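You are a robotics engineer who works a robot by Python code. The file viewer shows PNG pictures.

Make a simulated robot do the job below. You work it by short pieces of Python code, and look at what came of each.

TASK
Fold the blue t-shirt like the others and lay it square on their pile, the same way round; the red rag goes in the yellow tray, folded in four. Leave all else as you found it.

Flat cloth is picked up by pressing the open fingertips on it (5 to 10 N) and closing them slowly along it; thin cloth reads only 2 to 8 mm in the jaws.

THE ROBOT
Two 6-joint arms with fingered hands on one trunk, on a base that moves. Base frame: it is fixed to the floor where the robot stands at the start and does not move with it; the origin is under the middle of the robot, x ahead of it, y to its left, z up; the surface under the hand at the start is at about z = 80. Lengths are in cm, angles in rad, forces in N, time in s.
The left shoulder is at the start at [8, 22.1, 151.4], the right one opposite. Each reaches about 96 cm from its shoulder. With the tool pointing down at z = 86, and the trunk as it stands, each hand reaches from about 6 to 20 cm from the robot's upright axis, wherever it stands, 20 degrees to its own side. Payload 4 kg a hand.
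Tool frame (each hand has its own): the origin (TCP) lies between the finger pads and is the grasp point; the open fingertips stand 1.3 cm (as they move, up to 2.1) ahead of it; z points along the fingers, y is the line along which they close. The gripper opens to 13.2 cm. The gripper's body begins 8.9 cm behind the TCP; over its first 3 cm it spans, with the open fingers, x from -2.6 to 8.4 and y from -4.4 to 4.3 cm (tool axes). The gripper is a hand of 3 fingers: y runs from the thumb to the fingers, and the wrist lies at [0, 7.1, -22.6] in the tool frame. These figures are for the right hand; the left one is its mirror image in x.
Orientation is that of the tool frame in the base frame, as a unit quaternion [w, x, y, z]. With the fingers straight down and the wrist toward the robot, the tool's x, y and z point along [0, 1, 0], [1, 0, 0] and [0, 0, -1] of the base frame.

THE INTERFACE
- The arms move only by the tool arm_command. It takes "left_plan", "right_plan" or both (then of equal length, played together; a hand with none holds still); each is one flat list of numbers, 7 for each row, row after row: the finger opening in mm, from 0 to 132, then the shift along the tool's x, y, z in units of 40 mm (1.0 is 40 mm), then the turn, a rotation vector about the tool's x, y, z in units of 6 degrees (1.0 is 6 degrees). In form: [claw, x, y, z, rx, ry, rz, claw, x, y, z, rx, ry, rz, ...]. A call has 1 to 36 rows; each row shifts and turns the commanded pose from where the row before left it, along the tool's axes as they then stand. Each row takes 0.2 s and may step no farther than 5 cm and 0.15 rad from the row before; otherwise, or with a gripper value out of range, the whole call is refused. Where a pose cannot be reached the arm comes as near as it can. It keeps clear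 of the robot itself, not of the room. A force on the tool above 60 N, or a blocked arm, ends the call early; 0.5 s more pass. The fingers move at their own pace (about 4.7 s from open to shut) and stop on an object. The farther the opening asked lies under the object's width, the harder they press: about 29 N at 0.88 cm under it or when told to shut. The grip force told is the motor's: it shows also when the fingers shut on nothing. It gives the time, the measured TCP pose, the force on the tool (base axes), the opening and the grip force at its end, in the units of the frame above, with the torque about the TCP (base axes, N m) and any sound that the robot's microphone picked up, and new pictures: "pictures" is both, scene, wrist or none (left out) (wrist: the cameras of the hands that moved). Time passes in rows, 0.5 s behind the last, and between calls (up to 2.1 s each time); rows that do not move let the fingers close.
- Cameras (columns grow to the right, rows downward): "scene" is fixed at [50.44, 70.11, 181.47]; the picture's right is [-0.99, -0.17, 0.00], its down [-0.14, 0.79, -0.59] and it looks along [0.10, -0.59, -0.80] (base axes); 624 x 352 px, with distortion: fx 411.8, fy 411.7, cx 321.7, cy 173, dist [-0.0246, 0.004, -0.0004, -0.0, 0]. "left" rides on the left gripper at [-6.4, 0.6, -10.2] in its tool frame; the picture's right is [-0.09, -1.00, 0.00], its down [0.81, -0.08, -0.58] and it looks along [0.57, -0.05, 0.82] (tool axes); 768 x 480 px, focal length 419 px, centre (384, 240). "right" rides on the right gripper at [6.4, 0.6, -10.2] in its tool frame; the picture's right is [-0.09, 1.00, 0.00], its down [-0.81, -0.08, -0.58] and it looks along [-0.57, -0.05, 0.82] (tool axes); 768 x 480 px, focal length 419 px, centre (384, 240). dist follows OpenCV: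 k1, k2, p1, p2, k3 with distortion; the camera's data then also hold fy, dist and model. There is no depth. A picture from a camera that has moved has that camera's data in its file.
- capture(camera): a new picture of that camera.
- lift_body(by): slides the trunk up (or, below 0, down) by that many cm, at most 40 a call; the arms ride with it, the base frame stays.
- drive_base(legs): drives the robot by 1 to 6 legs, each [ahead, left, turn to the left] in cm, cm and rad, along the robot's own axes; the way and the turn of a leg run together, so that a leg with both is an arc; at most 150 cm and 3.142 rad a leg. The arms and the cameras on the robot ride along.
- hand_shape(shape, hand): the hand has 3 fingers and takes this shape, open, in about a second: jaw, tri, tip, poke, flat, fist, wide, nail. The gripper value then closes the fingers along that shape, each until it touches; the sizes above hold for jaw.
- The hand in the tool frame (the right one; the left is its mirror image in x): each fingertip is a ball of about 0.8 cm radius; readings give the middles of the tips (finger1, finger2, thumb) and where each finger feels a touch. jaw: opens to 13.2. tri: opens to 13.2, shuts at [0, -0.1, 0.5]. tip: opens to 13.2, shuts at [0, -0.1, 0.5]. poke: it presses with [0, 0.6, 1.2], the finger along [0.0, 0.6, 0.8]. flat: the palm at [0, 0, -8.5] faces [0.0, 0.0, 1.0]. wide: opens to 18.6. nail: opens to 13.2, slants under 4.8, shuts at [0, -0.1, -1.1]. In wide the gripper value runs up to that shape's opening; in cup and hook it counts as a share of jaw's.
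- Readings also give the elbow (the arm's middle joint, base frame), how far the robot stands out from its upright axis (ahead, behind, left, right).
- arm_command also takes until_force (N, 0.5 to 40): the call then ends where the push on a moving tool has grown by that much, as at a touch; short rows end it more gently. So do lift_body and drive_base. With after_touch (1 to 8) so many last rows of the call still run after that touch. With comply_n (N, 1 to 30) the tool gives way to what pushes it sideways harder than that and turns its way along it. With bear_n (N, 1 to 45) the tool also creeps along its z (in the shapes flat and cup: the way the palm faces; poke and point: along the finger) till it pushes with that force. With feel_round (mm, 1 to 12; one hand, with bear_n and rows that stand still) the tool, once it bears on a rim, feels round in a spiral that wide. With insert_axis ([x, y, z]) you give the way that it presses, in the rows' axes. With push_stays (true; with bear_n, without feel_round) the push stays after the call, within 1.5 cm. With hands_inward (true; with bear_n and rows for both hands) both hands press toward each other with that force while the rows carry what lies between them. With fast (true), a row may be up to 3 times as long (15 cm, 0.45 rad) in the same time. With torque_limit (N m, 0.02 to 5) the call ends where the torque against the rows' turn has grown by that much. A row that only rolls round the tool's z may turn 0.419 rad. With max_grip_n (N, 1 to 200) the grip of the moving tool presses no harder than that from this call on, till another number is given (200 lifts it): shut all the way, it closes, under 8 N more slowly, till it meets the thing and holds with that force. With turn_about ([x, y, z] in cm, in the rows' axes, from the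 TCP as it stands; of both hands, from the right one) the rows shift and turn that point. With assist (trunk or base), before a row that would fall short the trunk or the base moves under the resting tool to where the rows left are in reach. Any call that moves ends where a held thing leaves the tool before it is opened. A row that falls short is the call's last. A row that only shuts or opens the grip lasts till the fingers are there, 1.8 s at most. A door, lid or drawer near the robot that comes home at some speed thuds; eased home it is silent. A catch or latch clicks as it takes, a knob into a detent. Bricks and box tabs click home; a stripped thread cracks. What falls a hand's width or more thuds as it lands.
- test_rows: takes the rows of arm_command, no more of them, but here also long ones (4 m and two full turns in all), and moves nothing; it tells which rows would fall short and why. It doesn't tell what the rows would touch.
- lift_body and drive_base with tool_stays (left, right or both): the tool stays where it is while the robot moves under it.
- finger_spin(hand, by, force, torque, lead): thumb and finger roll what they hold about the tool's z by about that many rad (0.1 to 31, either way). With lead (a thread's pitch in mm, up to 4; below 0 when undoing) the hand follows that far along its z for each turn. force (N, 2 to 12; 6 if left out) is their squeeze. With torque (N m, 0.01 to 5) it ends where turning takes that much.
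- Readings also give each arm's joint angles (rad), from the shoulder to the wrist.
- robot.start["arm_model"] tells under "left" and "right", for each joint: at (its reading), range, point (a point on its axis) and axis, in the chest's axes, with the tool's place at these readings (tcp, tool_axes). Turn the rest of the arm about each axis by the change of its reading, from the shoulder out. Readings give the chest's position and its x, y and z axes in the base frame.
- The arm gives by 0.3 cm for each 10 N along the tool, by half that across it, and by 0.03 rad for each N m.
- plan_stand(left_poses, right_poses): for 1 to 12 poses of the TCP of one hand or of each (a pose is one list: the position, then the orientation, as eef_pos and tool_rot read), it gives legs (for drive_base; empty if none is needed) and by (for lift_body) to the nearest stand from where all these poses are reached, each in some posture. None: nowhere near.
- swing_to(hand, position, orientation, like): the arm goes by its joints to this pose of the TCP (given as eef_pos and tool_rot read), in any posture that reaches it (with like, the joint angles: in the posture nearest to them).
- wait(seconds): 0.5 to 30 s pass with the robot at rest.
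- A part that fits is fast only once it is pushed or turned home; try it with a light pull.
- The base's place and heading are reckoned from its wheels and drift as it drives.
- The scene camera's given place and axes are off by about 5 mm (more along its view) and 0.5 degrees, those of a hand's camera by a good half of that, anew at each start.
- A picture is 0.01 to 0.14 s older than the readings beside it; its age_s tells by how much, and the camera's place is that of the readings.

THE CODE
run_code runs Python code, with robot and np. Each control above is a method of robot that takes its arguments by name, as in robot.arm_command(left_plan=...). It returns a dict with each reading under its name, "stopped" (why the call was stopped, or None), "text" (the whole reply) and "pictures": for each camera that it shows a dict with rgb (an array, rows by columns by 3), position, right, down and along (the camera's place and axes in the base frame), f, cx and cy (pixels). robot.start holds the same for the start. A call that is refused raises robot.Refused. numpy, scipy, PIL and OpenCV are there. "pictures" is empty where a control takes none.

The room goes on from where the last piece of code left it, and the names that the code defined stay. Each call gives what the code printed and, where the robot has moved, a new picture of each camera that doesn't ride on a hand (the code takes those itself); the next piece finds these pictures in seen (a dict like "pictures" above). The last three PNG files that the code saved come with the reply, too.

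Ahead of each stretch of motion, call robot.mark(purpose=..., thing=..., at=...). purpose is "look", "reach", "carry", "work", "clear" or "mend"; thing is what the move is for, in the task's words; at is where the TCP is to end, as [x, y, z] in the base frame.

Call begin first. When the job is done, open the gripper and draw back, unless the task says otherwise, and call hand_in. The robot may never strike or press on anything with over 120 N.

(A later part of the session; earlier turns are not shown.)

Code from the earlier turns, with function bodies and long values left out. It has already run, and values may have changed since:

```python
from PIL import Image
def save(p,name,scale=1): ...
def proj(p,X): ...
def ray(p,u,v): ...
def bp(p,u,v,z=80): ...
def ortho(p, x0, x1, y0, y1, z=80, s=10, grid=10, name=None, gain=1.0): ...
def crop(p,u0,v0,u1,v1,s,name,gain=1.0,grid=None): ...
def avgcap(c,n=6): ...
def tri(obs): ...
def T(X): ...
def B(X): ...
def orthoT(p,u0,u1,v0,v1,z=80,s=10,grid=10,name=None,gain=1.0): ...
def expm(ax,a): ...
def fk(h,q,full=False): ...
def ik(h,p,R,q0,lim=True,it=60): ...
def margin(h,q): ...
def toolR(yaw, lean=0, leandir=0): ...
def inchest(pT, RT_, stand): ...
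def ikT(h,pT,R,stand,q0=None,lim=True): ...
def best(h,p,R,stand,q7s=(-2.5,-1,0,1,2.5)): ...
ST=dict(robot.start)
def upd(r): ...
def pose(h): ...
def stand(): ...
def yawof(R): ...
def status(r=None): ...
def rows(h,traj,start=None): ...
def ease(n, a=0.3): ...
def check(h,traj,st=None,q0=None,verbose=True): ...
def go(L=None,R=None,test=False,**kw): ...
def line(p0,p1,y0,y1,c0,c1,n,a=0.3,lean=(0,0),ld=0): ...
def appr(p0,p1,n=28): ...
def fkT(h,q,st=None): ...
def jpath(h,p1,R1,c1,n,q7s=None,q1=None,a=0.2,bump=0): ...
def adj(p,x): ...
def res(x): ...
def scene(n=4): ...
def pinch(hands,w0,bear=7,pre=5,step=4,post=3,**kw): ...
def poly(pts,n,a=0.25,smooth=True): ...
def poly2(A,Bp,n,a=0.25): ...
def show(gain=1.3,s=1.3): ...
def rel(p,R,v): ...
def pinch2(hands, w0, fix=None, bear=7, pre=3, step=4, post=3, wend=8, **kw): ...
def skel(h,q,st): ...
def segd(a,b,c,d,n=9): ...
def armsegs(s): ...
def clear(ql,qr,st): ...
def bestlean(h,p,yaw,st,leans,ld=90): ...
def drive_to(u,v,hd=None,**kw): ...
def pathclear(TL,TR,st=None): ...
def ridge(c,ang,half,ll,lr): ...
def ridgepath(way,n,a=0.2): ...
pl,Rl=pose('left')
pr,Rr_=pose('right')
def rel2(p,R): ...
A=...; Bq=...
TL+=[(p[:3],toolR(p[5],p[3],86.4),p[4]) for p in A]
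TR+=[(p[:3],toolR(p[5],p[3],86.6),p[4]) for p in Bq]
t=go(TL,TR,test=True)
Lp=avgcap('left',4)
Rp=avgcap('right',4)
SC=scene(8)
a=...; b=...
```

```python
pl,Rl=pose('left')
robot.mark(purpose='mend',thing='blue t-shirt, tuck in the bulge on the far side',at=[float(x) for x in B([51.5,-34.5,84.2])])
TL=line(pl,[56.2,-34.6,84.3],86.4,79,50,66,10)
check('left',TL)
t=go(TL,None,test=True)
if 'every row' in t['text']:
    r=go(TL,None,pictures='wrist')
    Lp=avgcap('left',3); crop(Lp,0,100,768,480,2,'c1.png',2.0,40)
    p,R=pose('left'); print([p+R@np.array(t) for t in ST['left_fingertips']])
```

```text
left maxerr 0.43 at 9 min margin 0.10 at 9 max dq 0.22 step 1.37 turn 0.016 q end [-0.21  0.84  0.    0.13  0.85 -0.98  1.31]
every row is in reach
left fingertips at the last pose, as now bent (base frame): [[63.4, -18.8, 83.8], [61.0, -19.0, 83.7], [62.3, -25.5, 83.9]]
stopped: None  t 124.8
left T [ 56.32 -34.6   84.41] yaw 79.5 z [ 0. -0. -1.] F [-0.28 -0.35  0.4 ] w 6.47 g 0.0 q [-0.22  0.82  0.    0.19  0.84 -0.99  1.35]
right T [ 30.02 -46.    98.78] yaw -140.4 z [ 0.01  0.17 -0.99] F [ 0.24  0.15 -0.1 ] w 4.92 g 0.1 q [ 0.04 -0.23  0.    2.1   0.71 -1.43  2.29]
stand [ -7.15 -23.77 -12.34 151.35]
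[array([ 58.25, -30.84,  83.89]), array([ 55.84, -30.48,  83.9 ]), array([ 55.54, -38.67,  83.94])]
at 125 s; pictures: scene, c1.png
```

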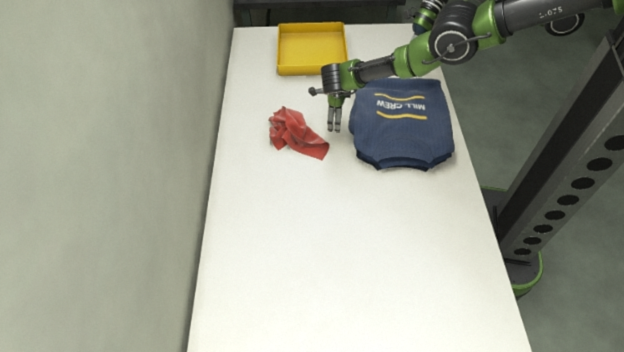

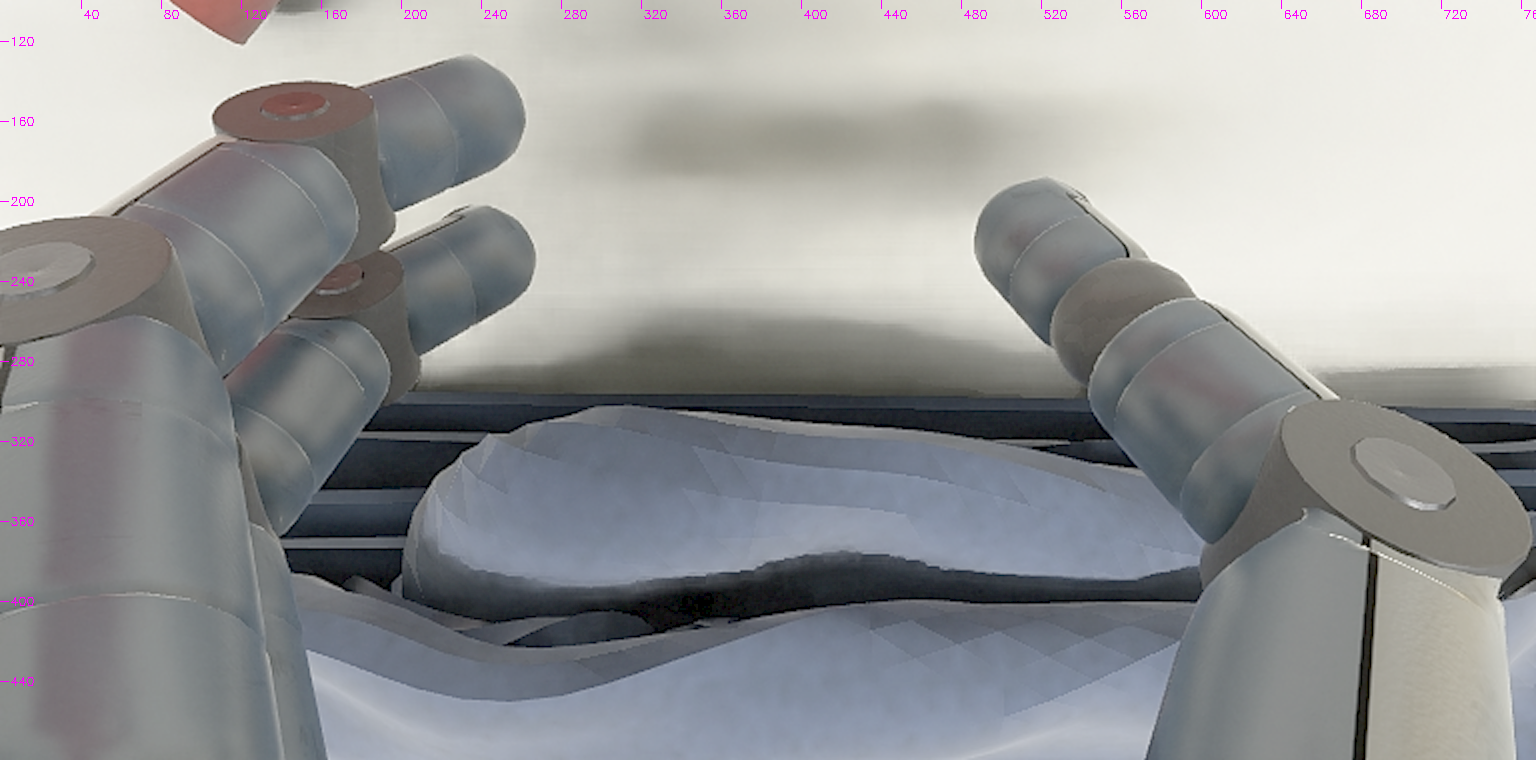

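```python
print([T(bp(Lp,310,302,z)) for z in (83,84,85)],[T(bp(Lp,430,402,z)) for z in (86,87)],T(bp(Lp,400,298,80.2)))
pl,Rl=pose('left')
TL=line(pl,[51.2,-34.4,84.6],79.5,78,66,66,10)
r=go(TL,None,pictures='wrist',until_force=4)
Lp2=avgcap('left',3); crop(Lp2,0,100,768,480,2,'c1.png',2.0,40)
SC=scene(); crop(SC,320,50,480,190,7,'c2.png',1.8,10)
```

```text
[array([ 52.05, -31.32,  83.  ]), array([ 52.97, -31.65,  84.  ]), array([ 53.89, -31.97,  85.  ])] [array([ 49.84, -35.5 ,  86.  ]), array([ 51.34, -35.45,  87.  ])] [ 49.35 -34.62  80.2 ]
stopped: None  t 127.5
left T [ 51.09 -34.34  84.66] yaw 78.0 z [ 0.01  0.   -1.  ] F [ 0.08 -0.12 -0.1 ] w 6.47 g 0.0 q [-0.25  0.46  0.    0.86  0.72 -1.21  1.6 ]
right T [ 30.05 -46.01  98.77] yaw -140.4 z [ 0.01  0.17 -0.99] F [0.4  0.43 0.2 ] w 4.92 g 0.0 q [ 0.04 -0.23  0.    2.09  0.71 -1.43  2.29]
stand [ -7.17 -23.78 -12.34 151.41]
at 128 s; pictures: scene, c1.png, c2.png
```

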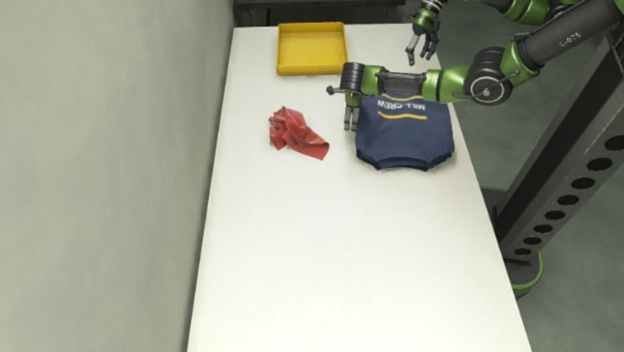

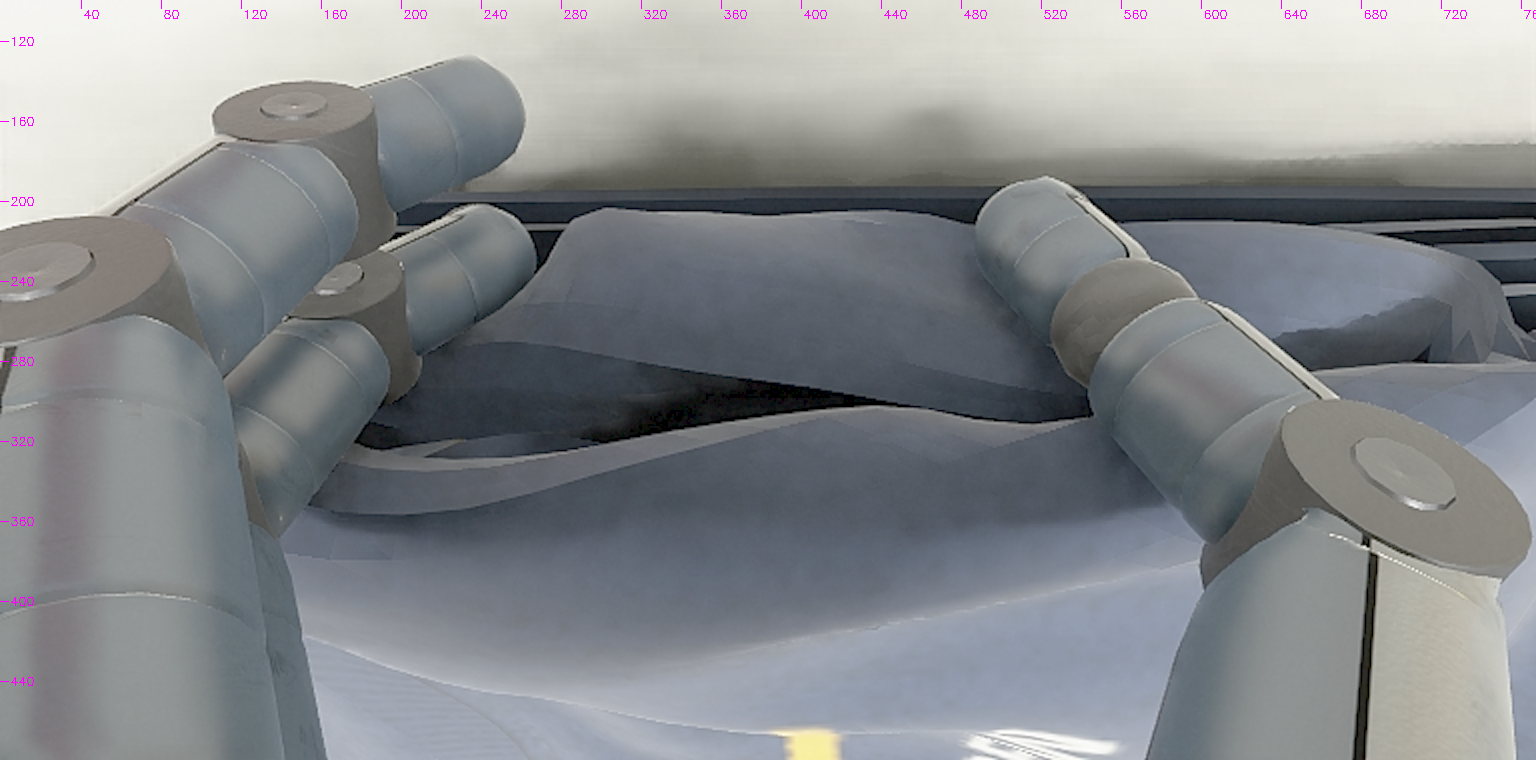

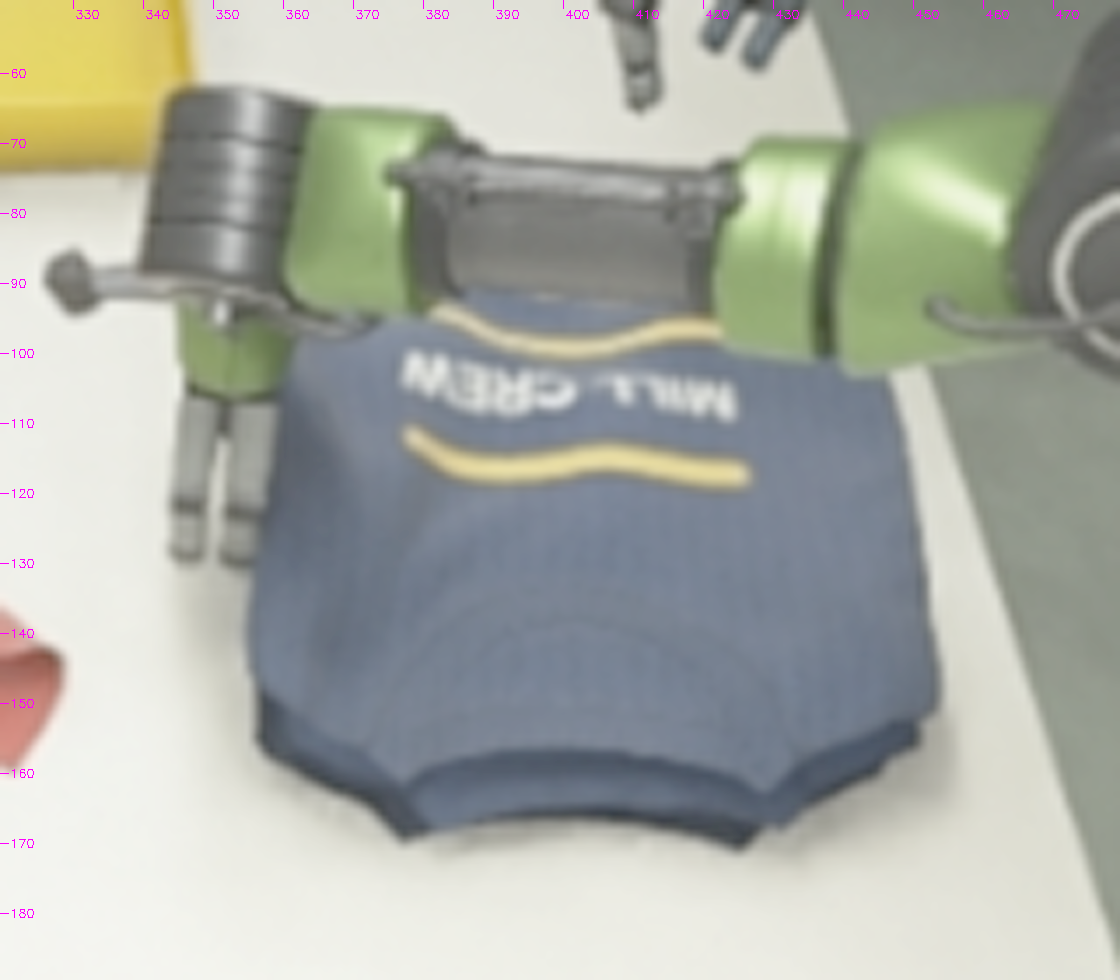

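```python
pl,Rl=pose('left')
W=poly([[*pl,78,66],[54,-34.3,85.5,78,66],[57,-33,92,82,60],[60,-30,102,90,50]],14,0.3)
TL=[(p[:3],toolR(p[3]),p[4]) for p in W]
check('left',TL)
t=go(TL,None,test=True)
if 'every row' in t['text']:
    robot.mark(purpose='clear',thing='blue t-shirt',at=[float(x) for x in B([60,-30,102])])
    r=go(TL,None,pictures='wrist')
    Lp2=avgcap('left',3); crop(Lp2,0,0,768,480,2,'c1.png',1.7,40)
    SC=scene(8); crop(SC,250,50,480,190,6,'c2.png',1.7,10)
    Rp=avgcap('right',3); crop(Rp,0,0,768,480,1.5,'c3.png',1.7,40)
```

```text
left maxerr 0.00 at 2 min margin 0.50 at 13 max dq 0.09 step 2.18 turn 0.025 q end [-0.12  0.57  0.    1.18  0.66 -1.5   1.95]
every row is in reach
left fingertips at the last pose, as now bent (base frame): [[65.3, -12.6, 101.4], [63.0, -13.1, 101.4], [65.8, -20.9, 101.5]]
stopped: None  t 133.8
left T [ 60.11 -29.9  101.92] yaw 89.7 z [-0.   -0.01 -1.  ] F [-0.71  0.05 -0.1 ] w 5.0 g 0.1 q [-0.12  0.56  0.    1.2   0.66 -1.51  1.95]
right T [ 30.05 -46.    98.77] yaw -140.4 z [ 0.01  0.17 -0.99] F [0.38 0.33 0.3 ] w 4.92 g 0.1 q [ 0.04 -0.23  0.    2.09  0.71 -1.43  2.29]
stand [ -7.14 -23.76 -12.34 151.41]
at 134 s; pictures: scene, c1.png, c2.png, c3.png
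```

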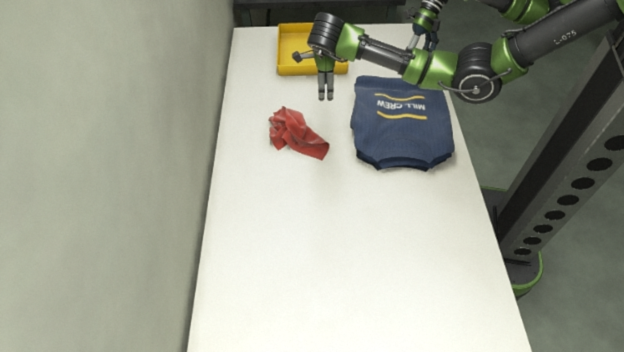

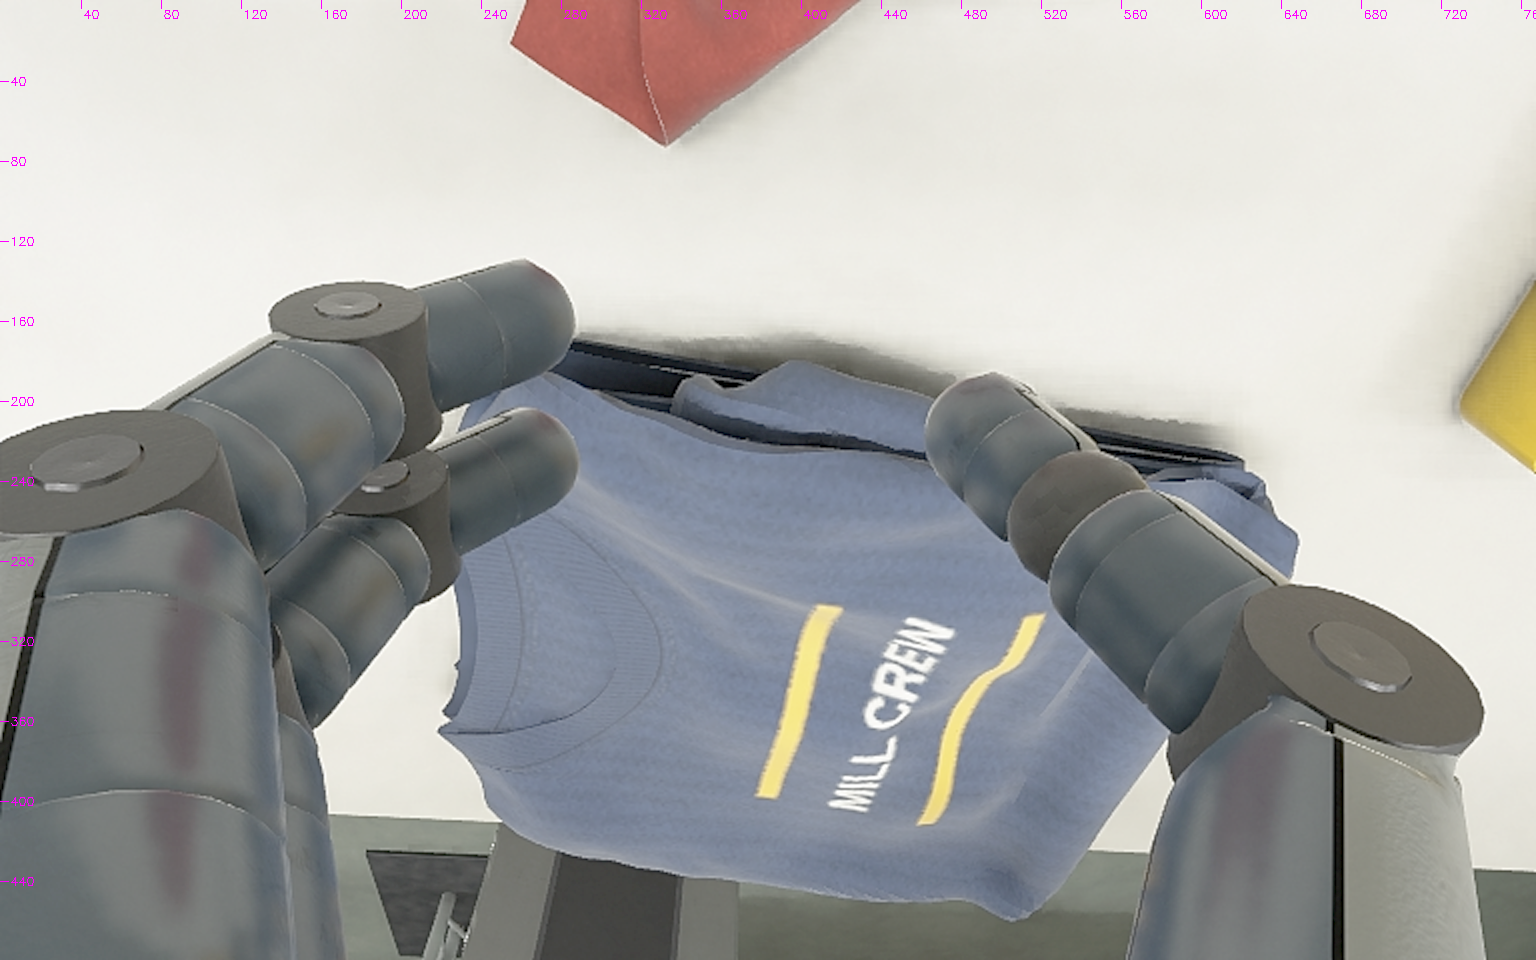

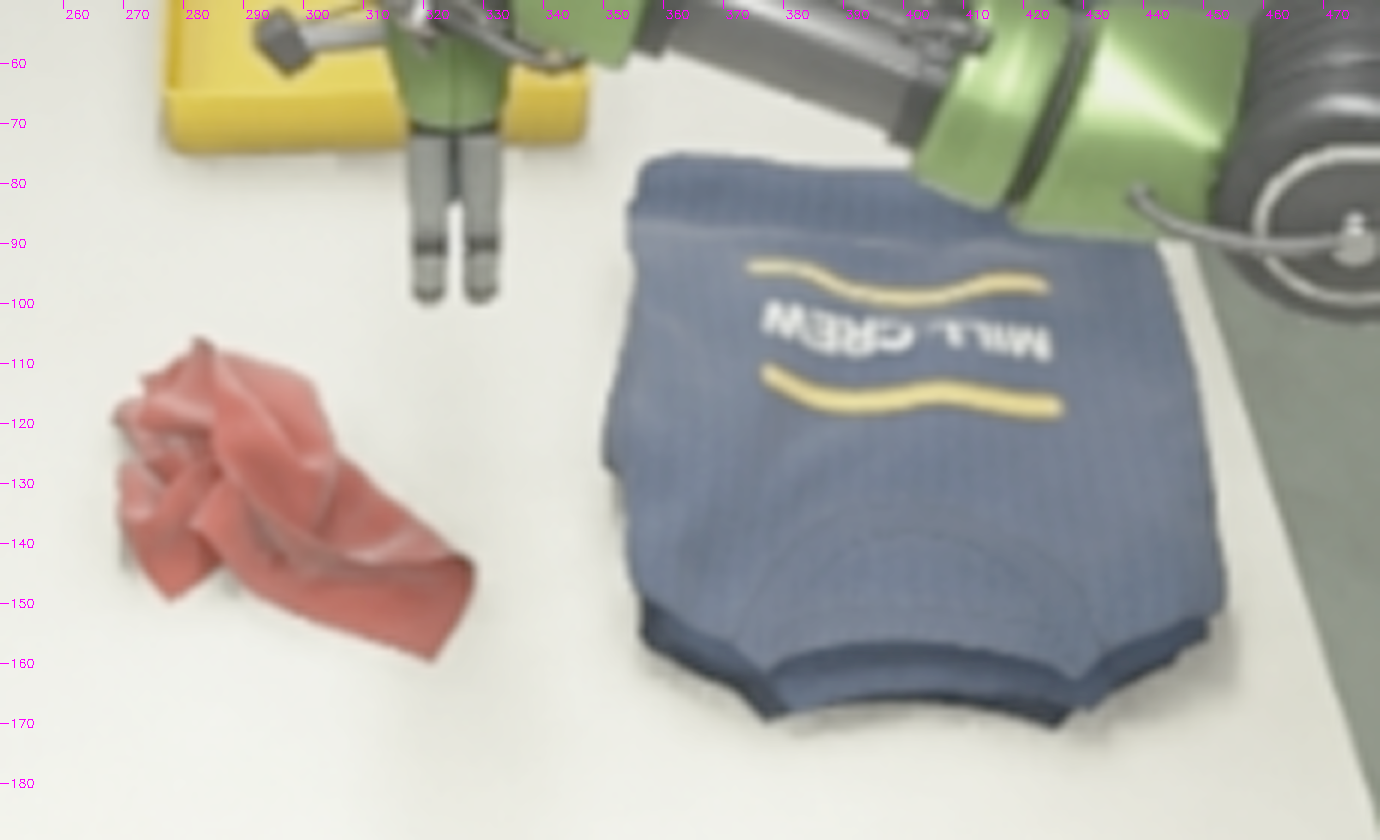

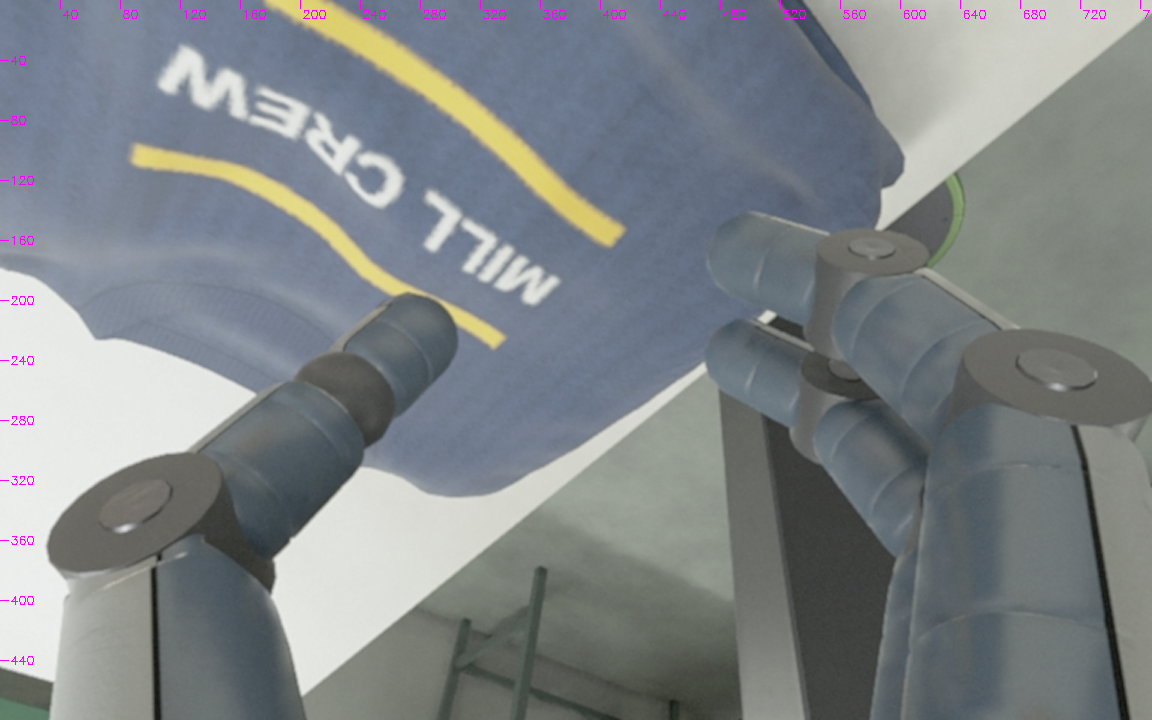

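```python
SH1=dict(scene=SC,left=Lp2,right=Rp)
robot.mark(purpose='reach',thing='red rag, two neighbouring corners',at=[float(x) for x in B([62.5,-22.5,82])])
r=drive_to(4,-26)
La=avgcap('left',4); Ra=avgcap('right',4); SC=scene(8)
crop(La,0,0,768,480,2,'c1.png',1.2,40); crop(Ra,0,0,768,480,1.5,'c2.png',1.6,40)
```

```text
stopped: None  t 135.9
left T [ 71.29 -32.35 101.97] yaw 89.7 z [-0.   -0.01 -1.  ] F [-0.26 -0.25  0.  ] w 5.0 g 0.1 q [-0.12  0.56  0.    1.2   0.66 -1.51  1.95]
right T [ 41.26 -48.46  98.83] yaw -140.4 z [ 0.01  0.17 -0.99] F [0.34 0.13 0.1 ] w 4.92 g 0.1 q [ 0.04 -0.23  0.    2.1   0.71 -1.43  2.29]
stand [  4.03 -26.23 -12.63 151.41]
at 136 s; pictures: scene, c1.png, c2.png
```

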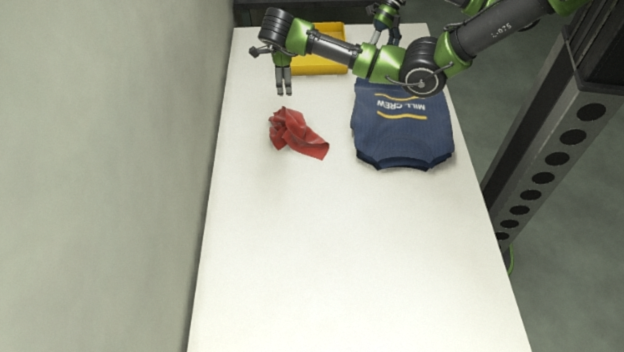

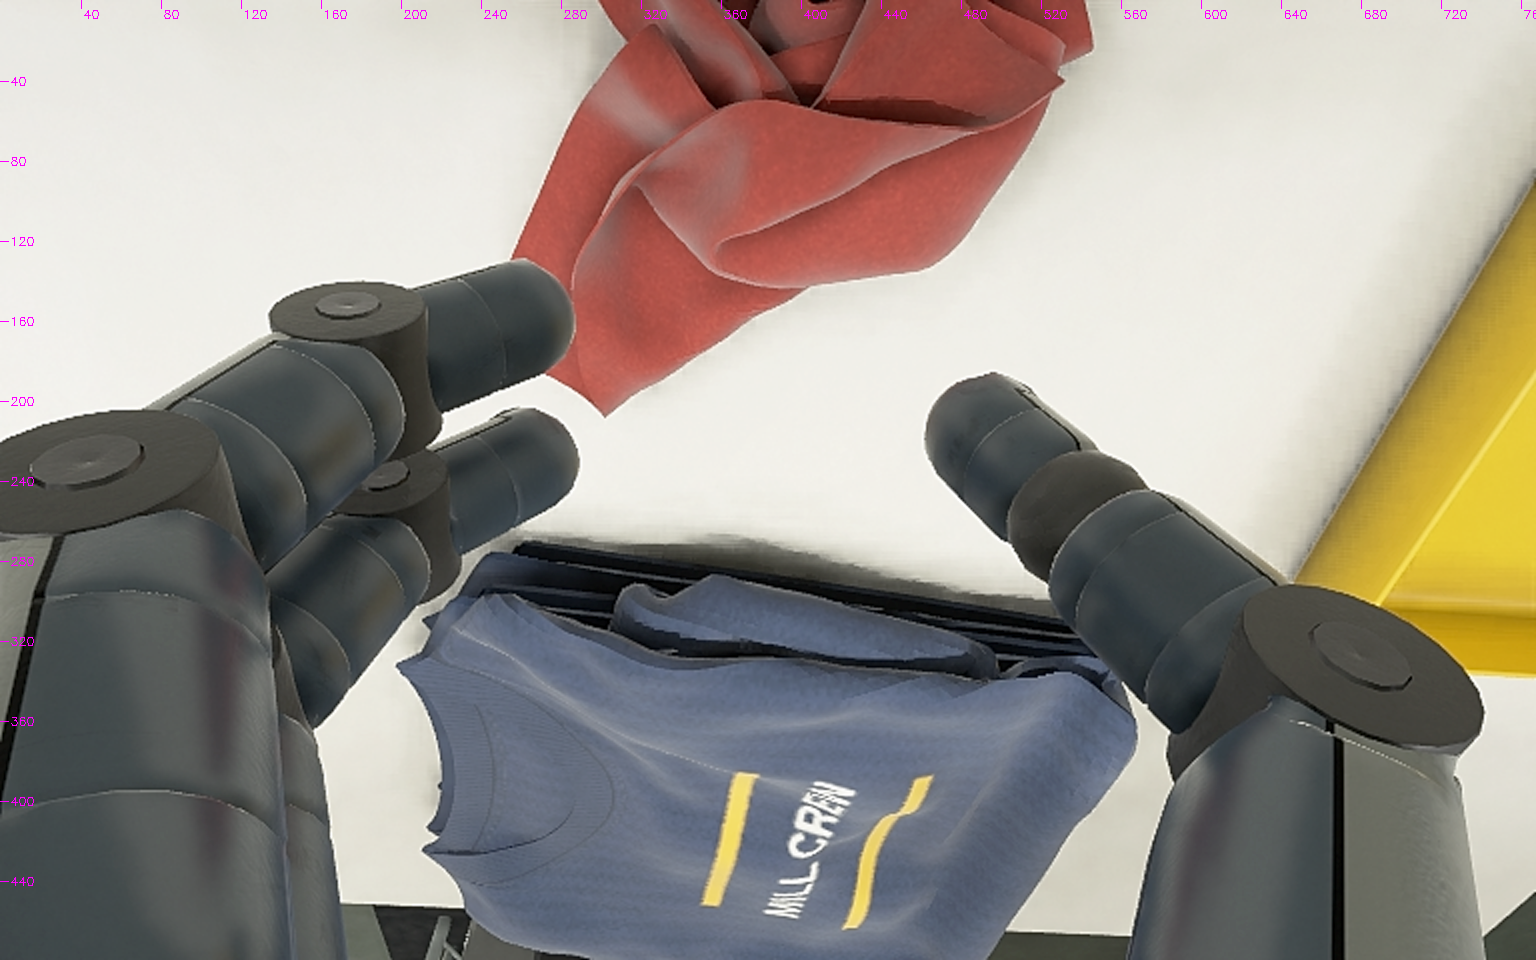

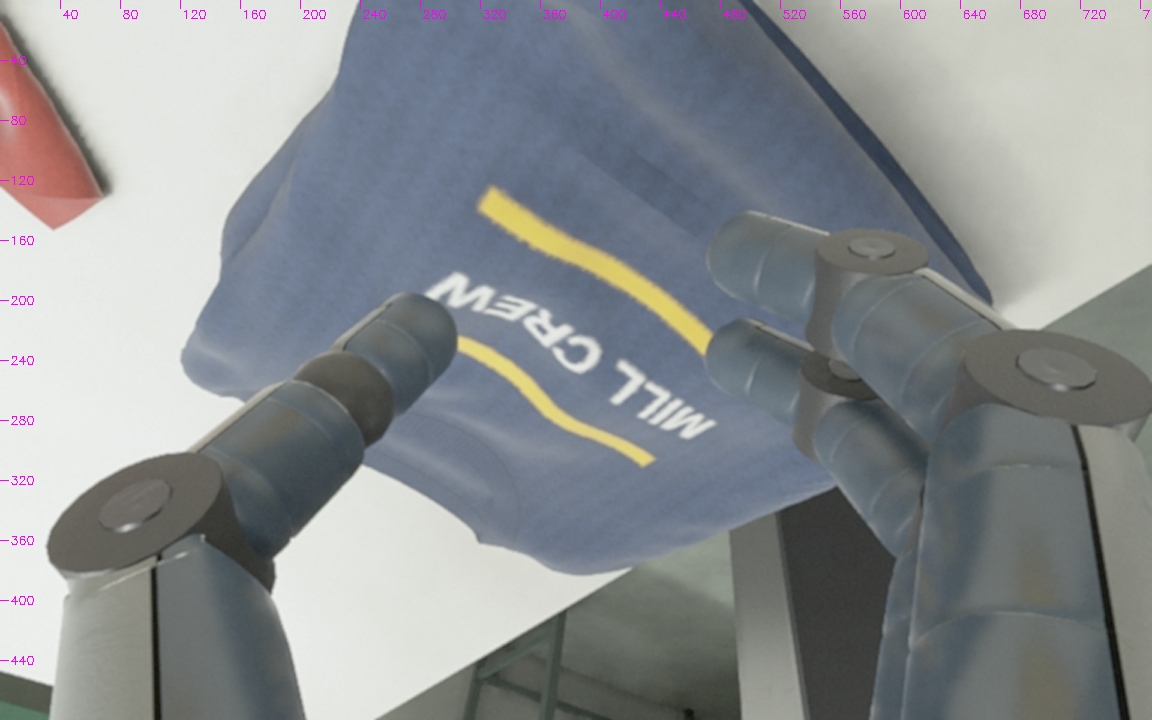

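```python
for nm,a,b in [('C',(282.3,105.5),(531,40.5)),('bend',(328.5,143),(302,207)),('tip',(281,137),(326,13)),('loop',(304.5,127),(356,126)),('k',(273,112),(545,26))]:
    X,e=tri([(SC,*a),(La,*b)]); print(nm,T(X),np.round(e,2))
print('A',[T(bp(SH1['left'],255,22,z)) for z in (80.3,80.7)],T(tri([(SC,321.5,160),(SH1['left'],255,22)])[0]))
crop(La,230,0,570,220,4,'c1.png',1.3,20)
crop(SC,258,95,340,170,13,'c2.png',1.3,10)
a=orthoT(La,55,82,-50,-15,z=83,s=20,grid=5,gain=1.2); b=orthoT(SC,55,82,-50,-15,z=83,s=20,grid=5,gain=1.2)
Image.fromarray(np.hstack([a,b])).save('o1.png')
```

```text
C [ 73.79 -40.91  84.91] [0.02 0.02]
bend [ 59.21 -26.57  81.97] [0.05 0.05]
tip [ 74.04 -28.56  83.35] [0.04 0.04]
loop [ 67.05 -30.96  84.62] [0.54 0.54]
k [ 75.77 -41.85  82.03] [1.56 1.56]
A [array([ 61.44, -21.01,  80.3 ]), array([ 61.51, -21.11,  80.7 ])] [ 61.54 -21.06  80.51]
at 136 s; pictures: c1.png, c2.png, o1.png
```

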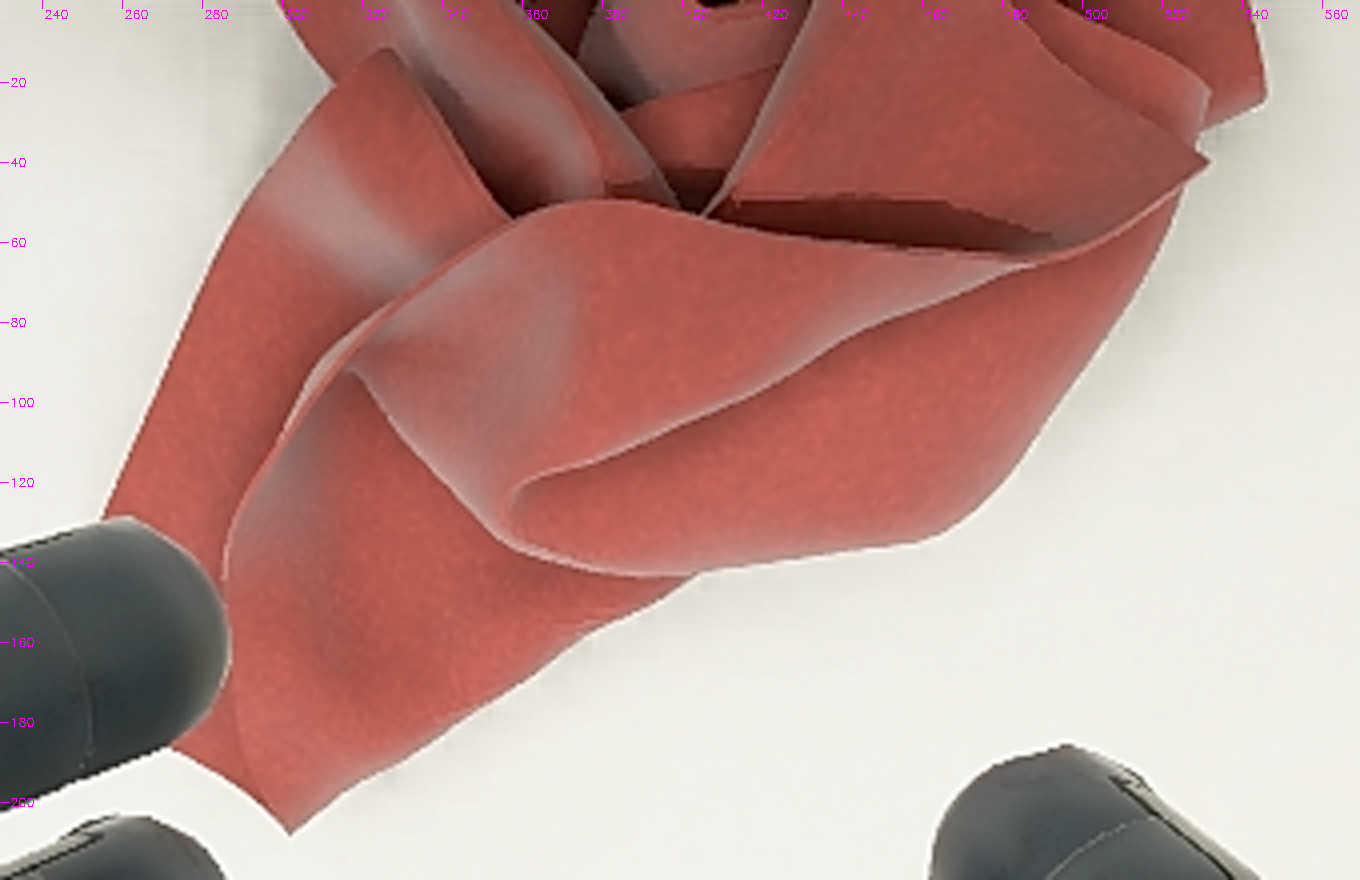

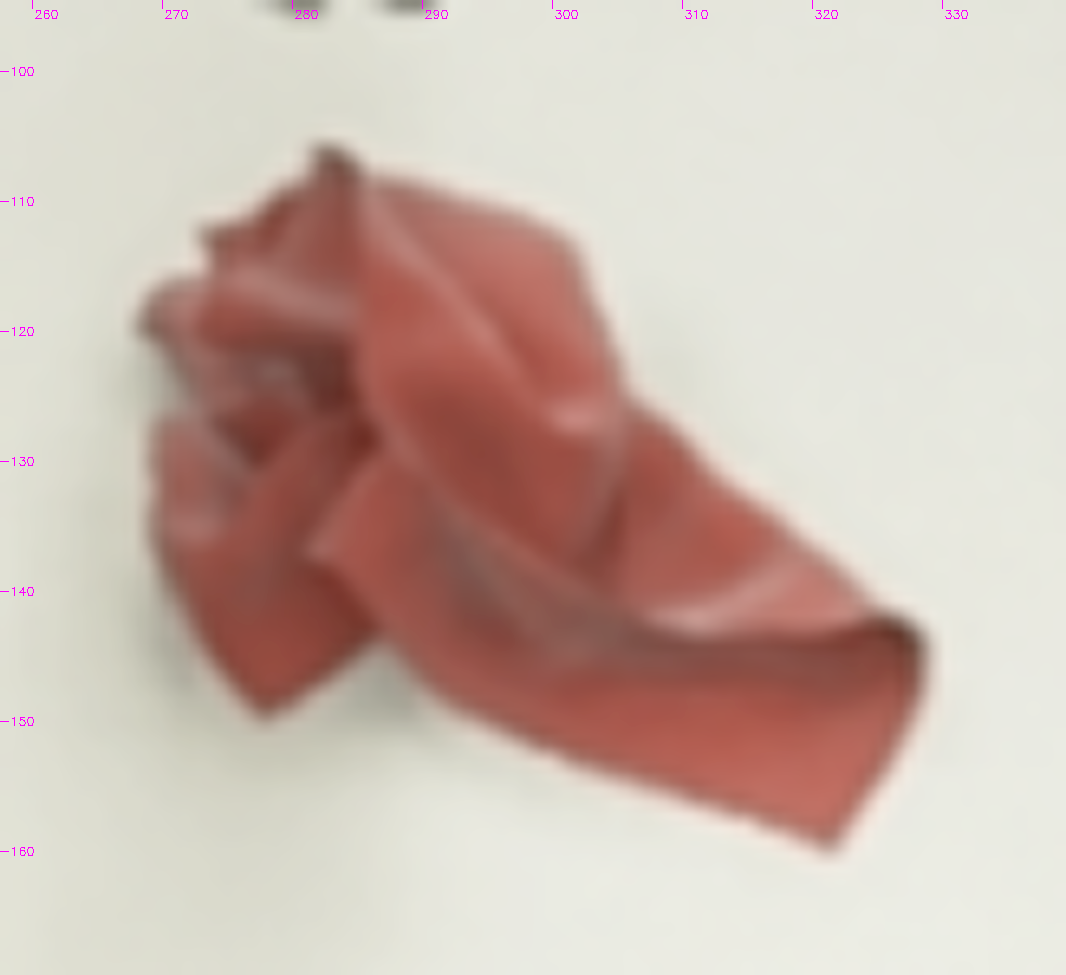

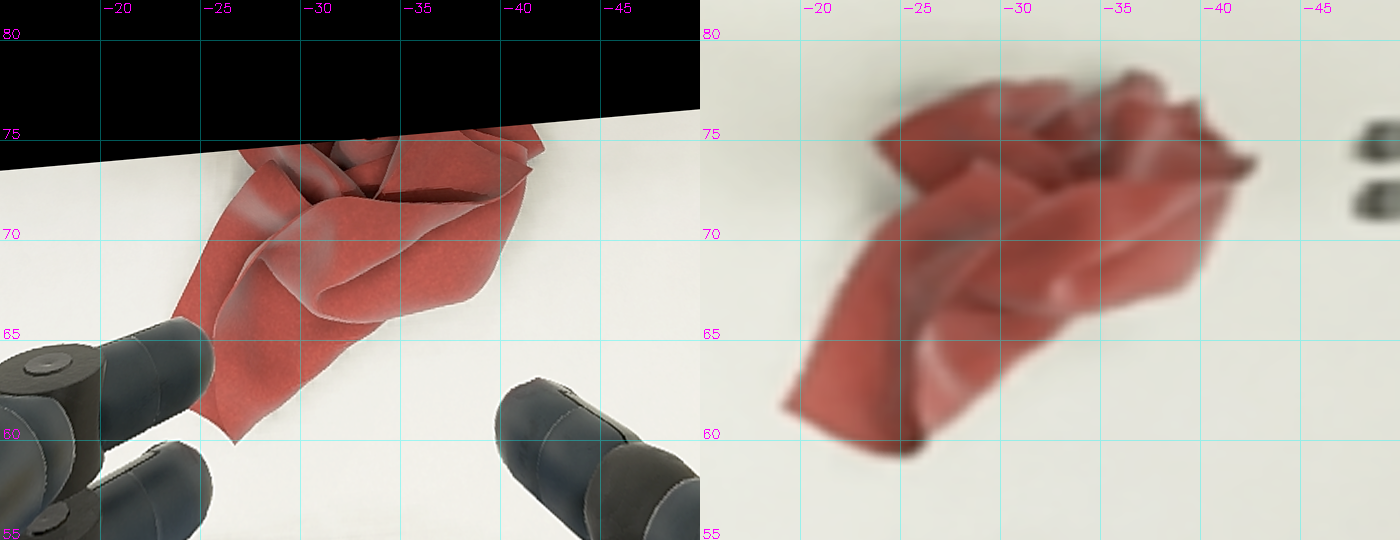

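```python
st=stand(); st2=(st[0],st[1],st[2],st[3]-12)
for yaw in (140,145,150): print('L',yaw,ikT('left',[63.5,-23,81.3],toolR(yaw),st2,[-0.2,.4,0,1.2,0.2,-1,2.7]))
for yaw in (190,195,200,205): print('R',yaw,ikT('right',[73.5,-40,84.5],toolR(yaw),st2,[-0.2,.6,0,0.8,0.2,-1,2.7]))
pl,_=pose('left'); pr,Rr_=pose('right')
TL=line(pl,[62.8,-21,103],89.7,143,50,30,18)
TR=jpath('right',[73.3,-42,105],toolR(200),26,18,q7s=[2.7],a=0.3)
check('left',TL); check('right',TR); print(pathclear(TL,TR), min(a[0][2] for a in TR))
t=go(TL,TR,test=True)
```

```text
L 140 (array([-0.06,  0.13,  0.  ,  1.58,  0.3 , -1.08,  2.67]), np.float64(0.0003022864886772933))
L 145 (array([-0.08,  0.12,  0.  ,  1.59,  0.23, -1.05,  2.78]), np.float64(0.000263079166923073))
L 150 (array([-0.09,  0.12,  0.  ,  1.59,  0.16, -1.03,  2.9 ]), np.float64(0.00017419591453987098))
R 190 (array([-0.36,  0.66,  0.  ,  0.87,  0.03, -0.83,  3.  ]), np.float64(2.013072704254051))
R 195 (array([-0.35,  0.66,  0.  ,  0.87,  0.11, -0.84,  2.96]), np.float64(0.0031224866455723723))
R 200 (array([-0.34,  0.67,  0.  ,  0.86,  0.2 , -0.85,  2.83]), np.float64(0.002734353568908823))
R 205 (array([-0.33,  0.67,  0.  ,  0.84,  0.27, -0.87,  2.71]), np.float64(0.0028559582608456762))
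left maxerr 0.01 at 1 min margin 0.23 at 17 max dq 0.06 step 1.01 turn 0.066 q end [-0.03  0.14  0.    1.86  0.26 -1.35  2.77]
right maxerr 0.00 at 17 min margin 0.15 at 17 max dq 0.07 step 2.57 turn 0.032 q end [-0.31  0.64  0.    1.14  0.19 -1.12  2.86]
[12.51  4.81] 97.39587637302925
every row is in reach
left fingertips at the last pose, as now bent (base frame): [[63.3, -5.0, 102.4], [62.3, -7.2, 102.4], [69.0, -8.9, 102.5]]
right fingertips at the last pose, as now bent (base frame): [[78.5, -28.6, 104.4], [77.2, -26.5, 104.4], [83.4, -24.0, 104.5]]
at 136 s; pictures: scene
```

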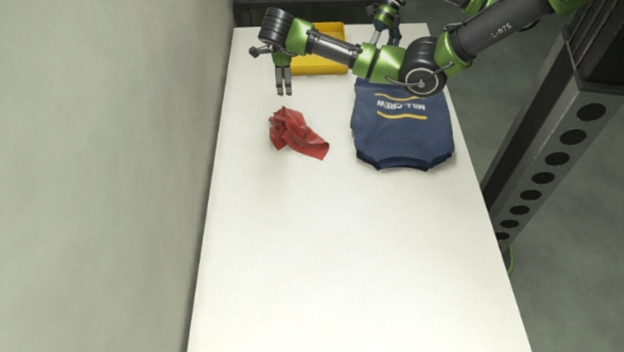

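```python
r=go(TL,TR)
Lb=avgcap('left',3); Rb=avgcap('right',4)
r=upd(robot.lift_body(by=-12)); status(r)
Lc=avgcap('left',3); Rc_=avgcap('right',4)
def pair(a,b,name,gain=1.2):
    im=np.hstack([a['rgb'],b['rgb']]); im=np.clip(255*(im/255.)**(1/gain),0,255).astype(np.uint8)
    Image.fromarray(im).save(name)
pair(Lb,Rb,'c0.png')
crop(Lc,0,0,768,480,2,'c1.png',1.2,40); crop(Rc_,0,0,768,480,2,'c2.png',1.3,40)
```

```text
stopped: None  t 141.0
left T [ 62.9  -21.04 102.93] yaw 142.9 z [-0.01  0.   -1.  ] F [-0.22 -0.57  0.4 ] w 3.07 g 0.1 q [-0.04  0.14  0.    1.87  0.25 -1.35  2.78]
right T [ 73.37 -41.98 104.89] yaw -160.0 z [-0. -0. -1.] F [ 0.13 -0.34  0.  ] w 2.55 g 0.0 q [-0.3   0.63  0.    1.18  0.18 -1.14  2.86]
stand [  4.31 -26.19 -12.63 151.41]
stopped: None  t 142.9
left T [ 62.89 -21.01  91.01] yaw 142.9 z [-0.01  0.   -1.  ] F [-0.36 -0.23 -0.1 ] w 3.07 g 0.1 q [-0.04  0.14  0.    1.87  0.25 -1.36  2.78]
right T [ 73.44 -42.01  93.06] yaw -160.0 z [-0. -0. -1.] F [-0.12 -0.08 -0.2 ] w 2.55 g 0.0 q [-0.3   0.63  0.    1.19  0.18 -1.14  2.86]
stand [  4.32 -26.19 -12.63 139.4 ]
at 143 s; pictures: scene, c0.png, c1.png, c2.png
```

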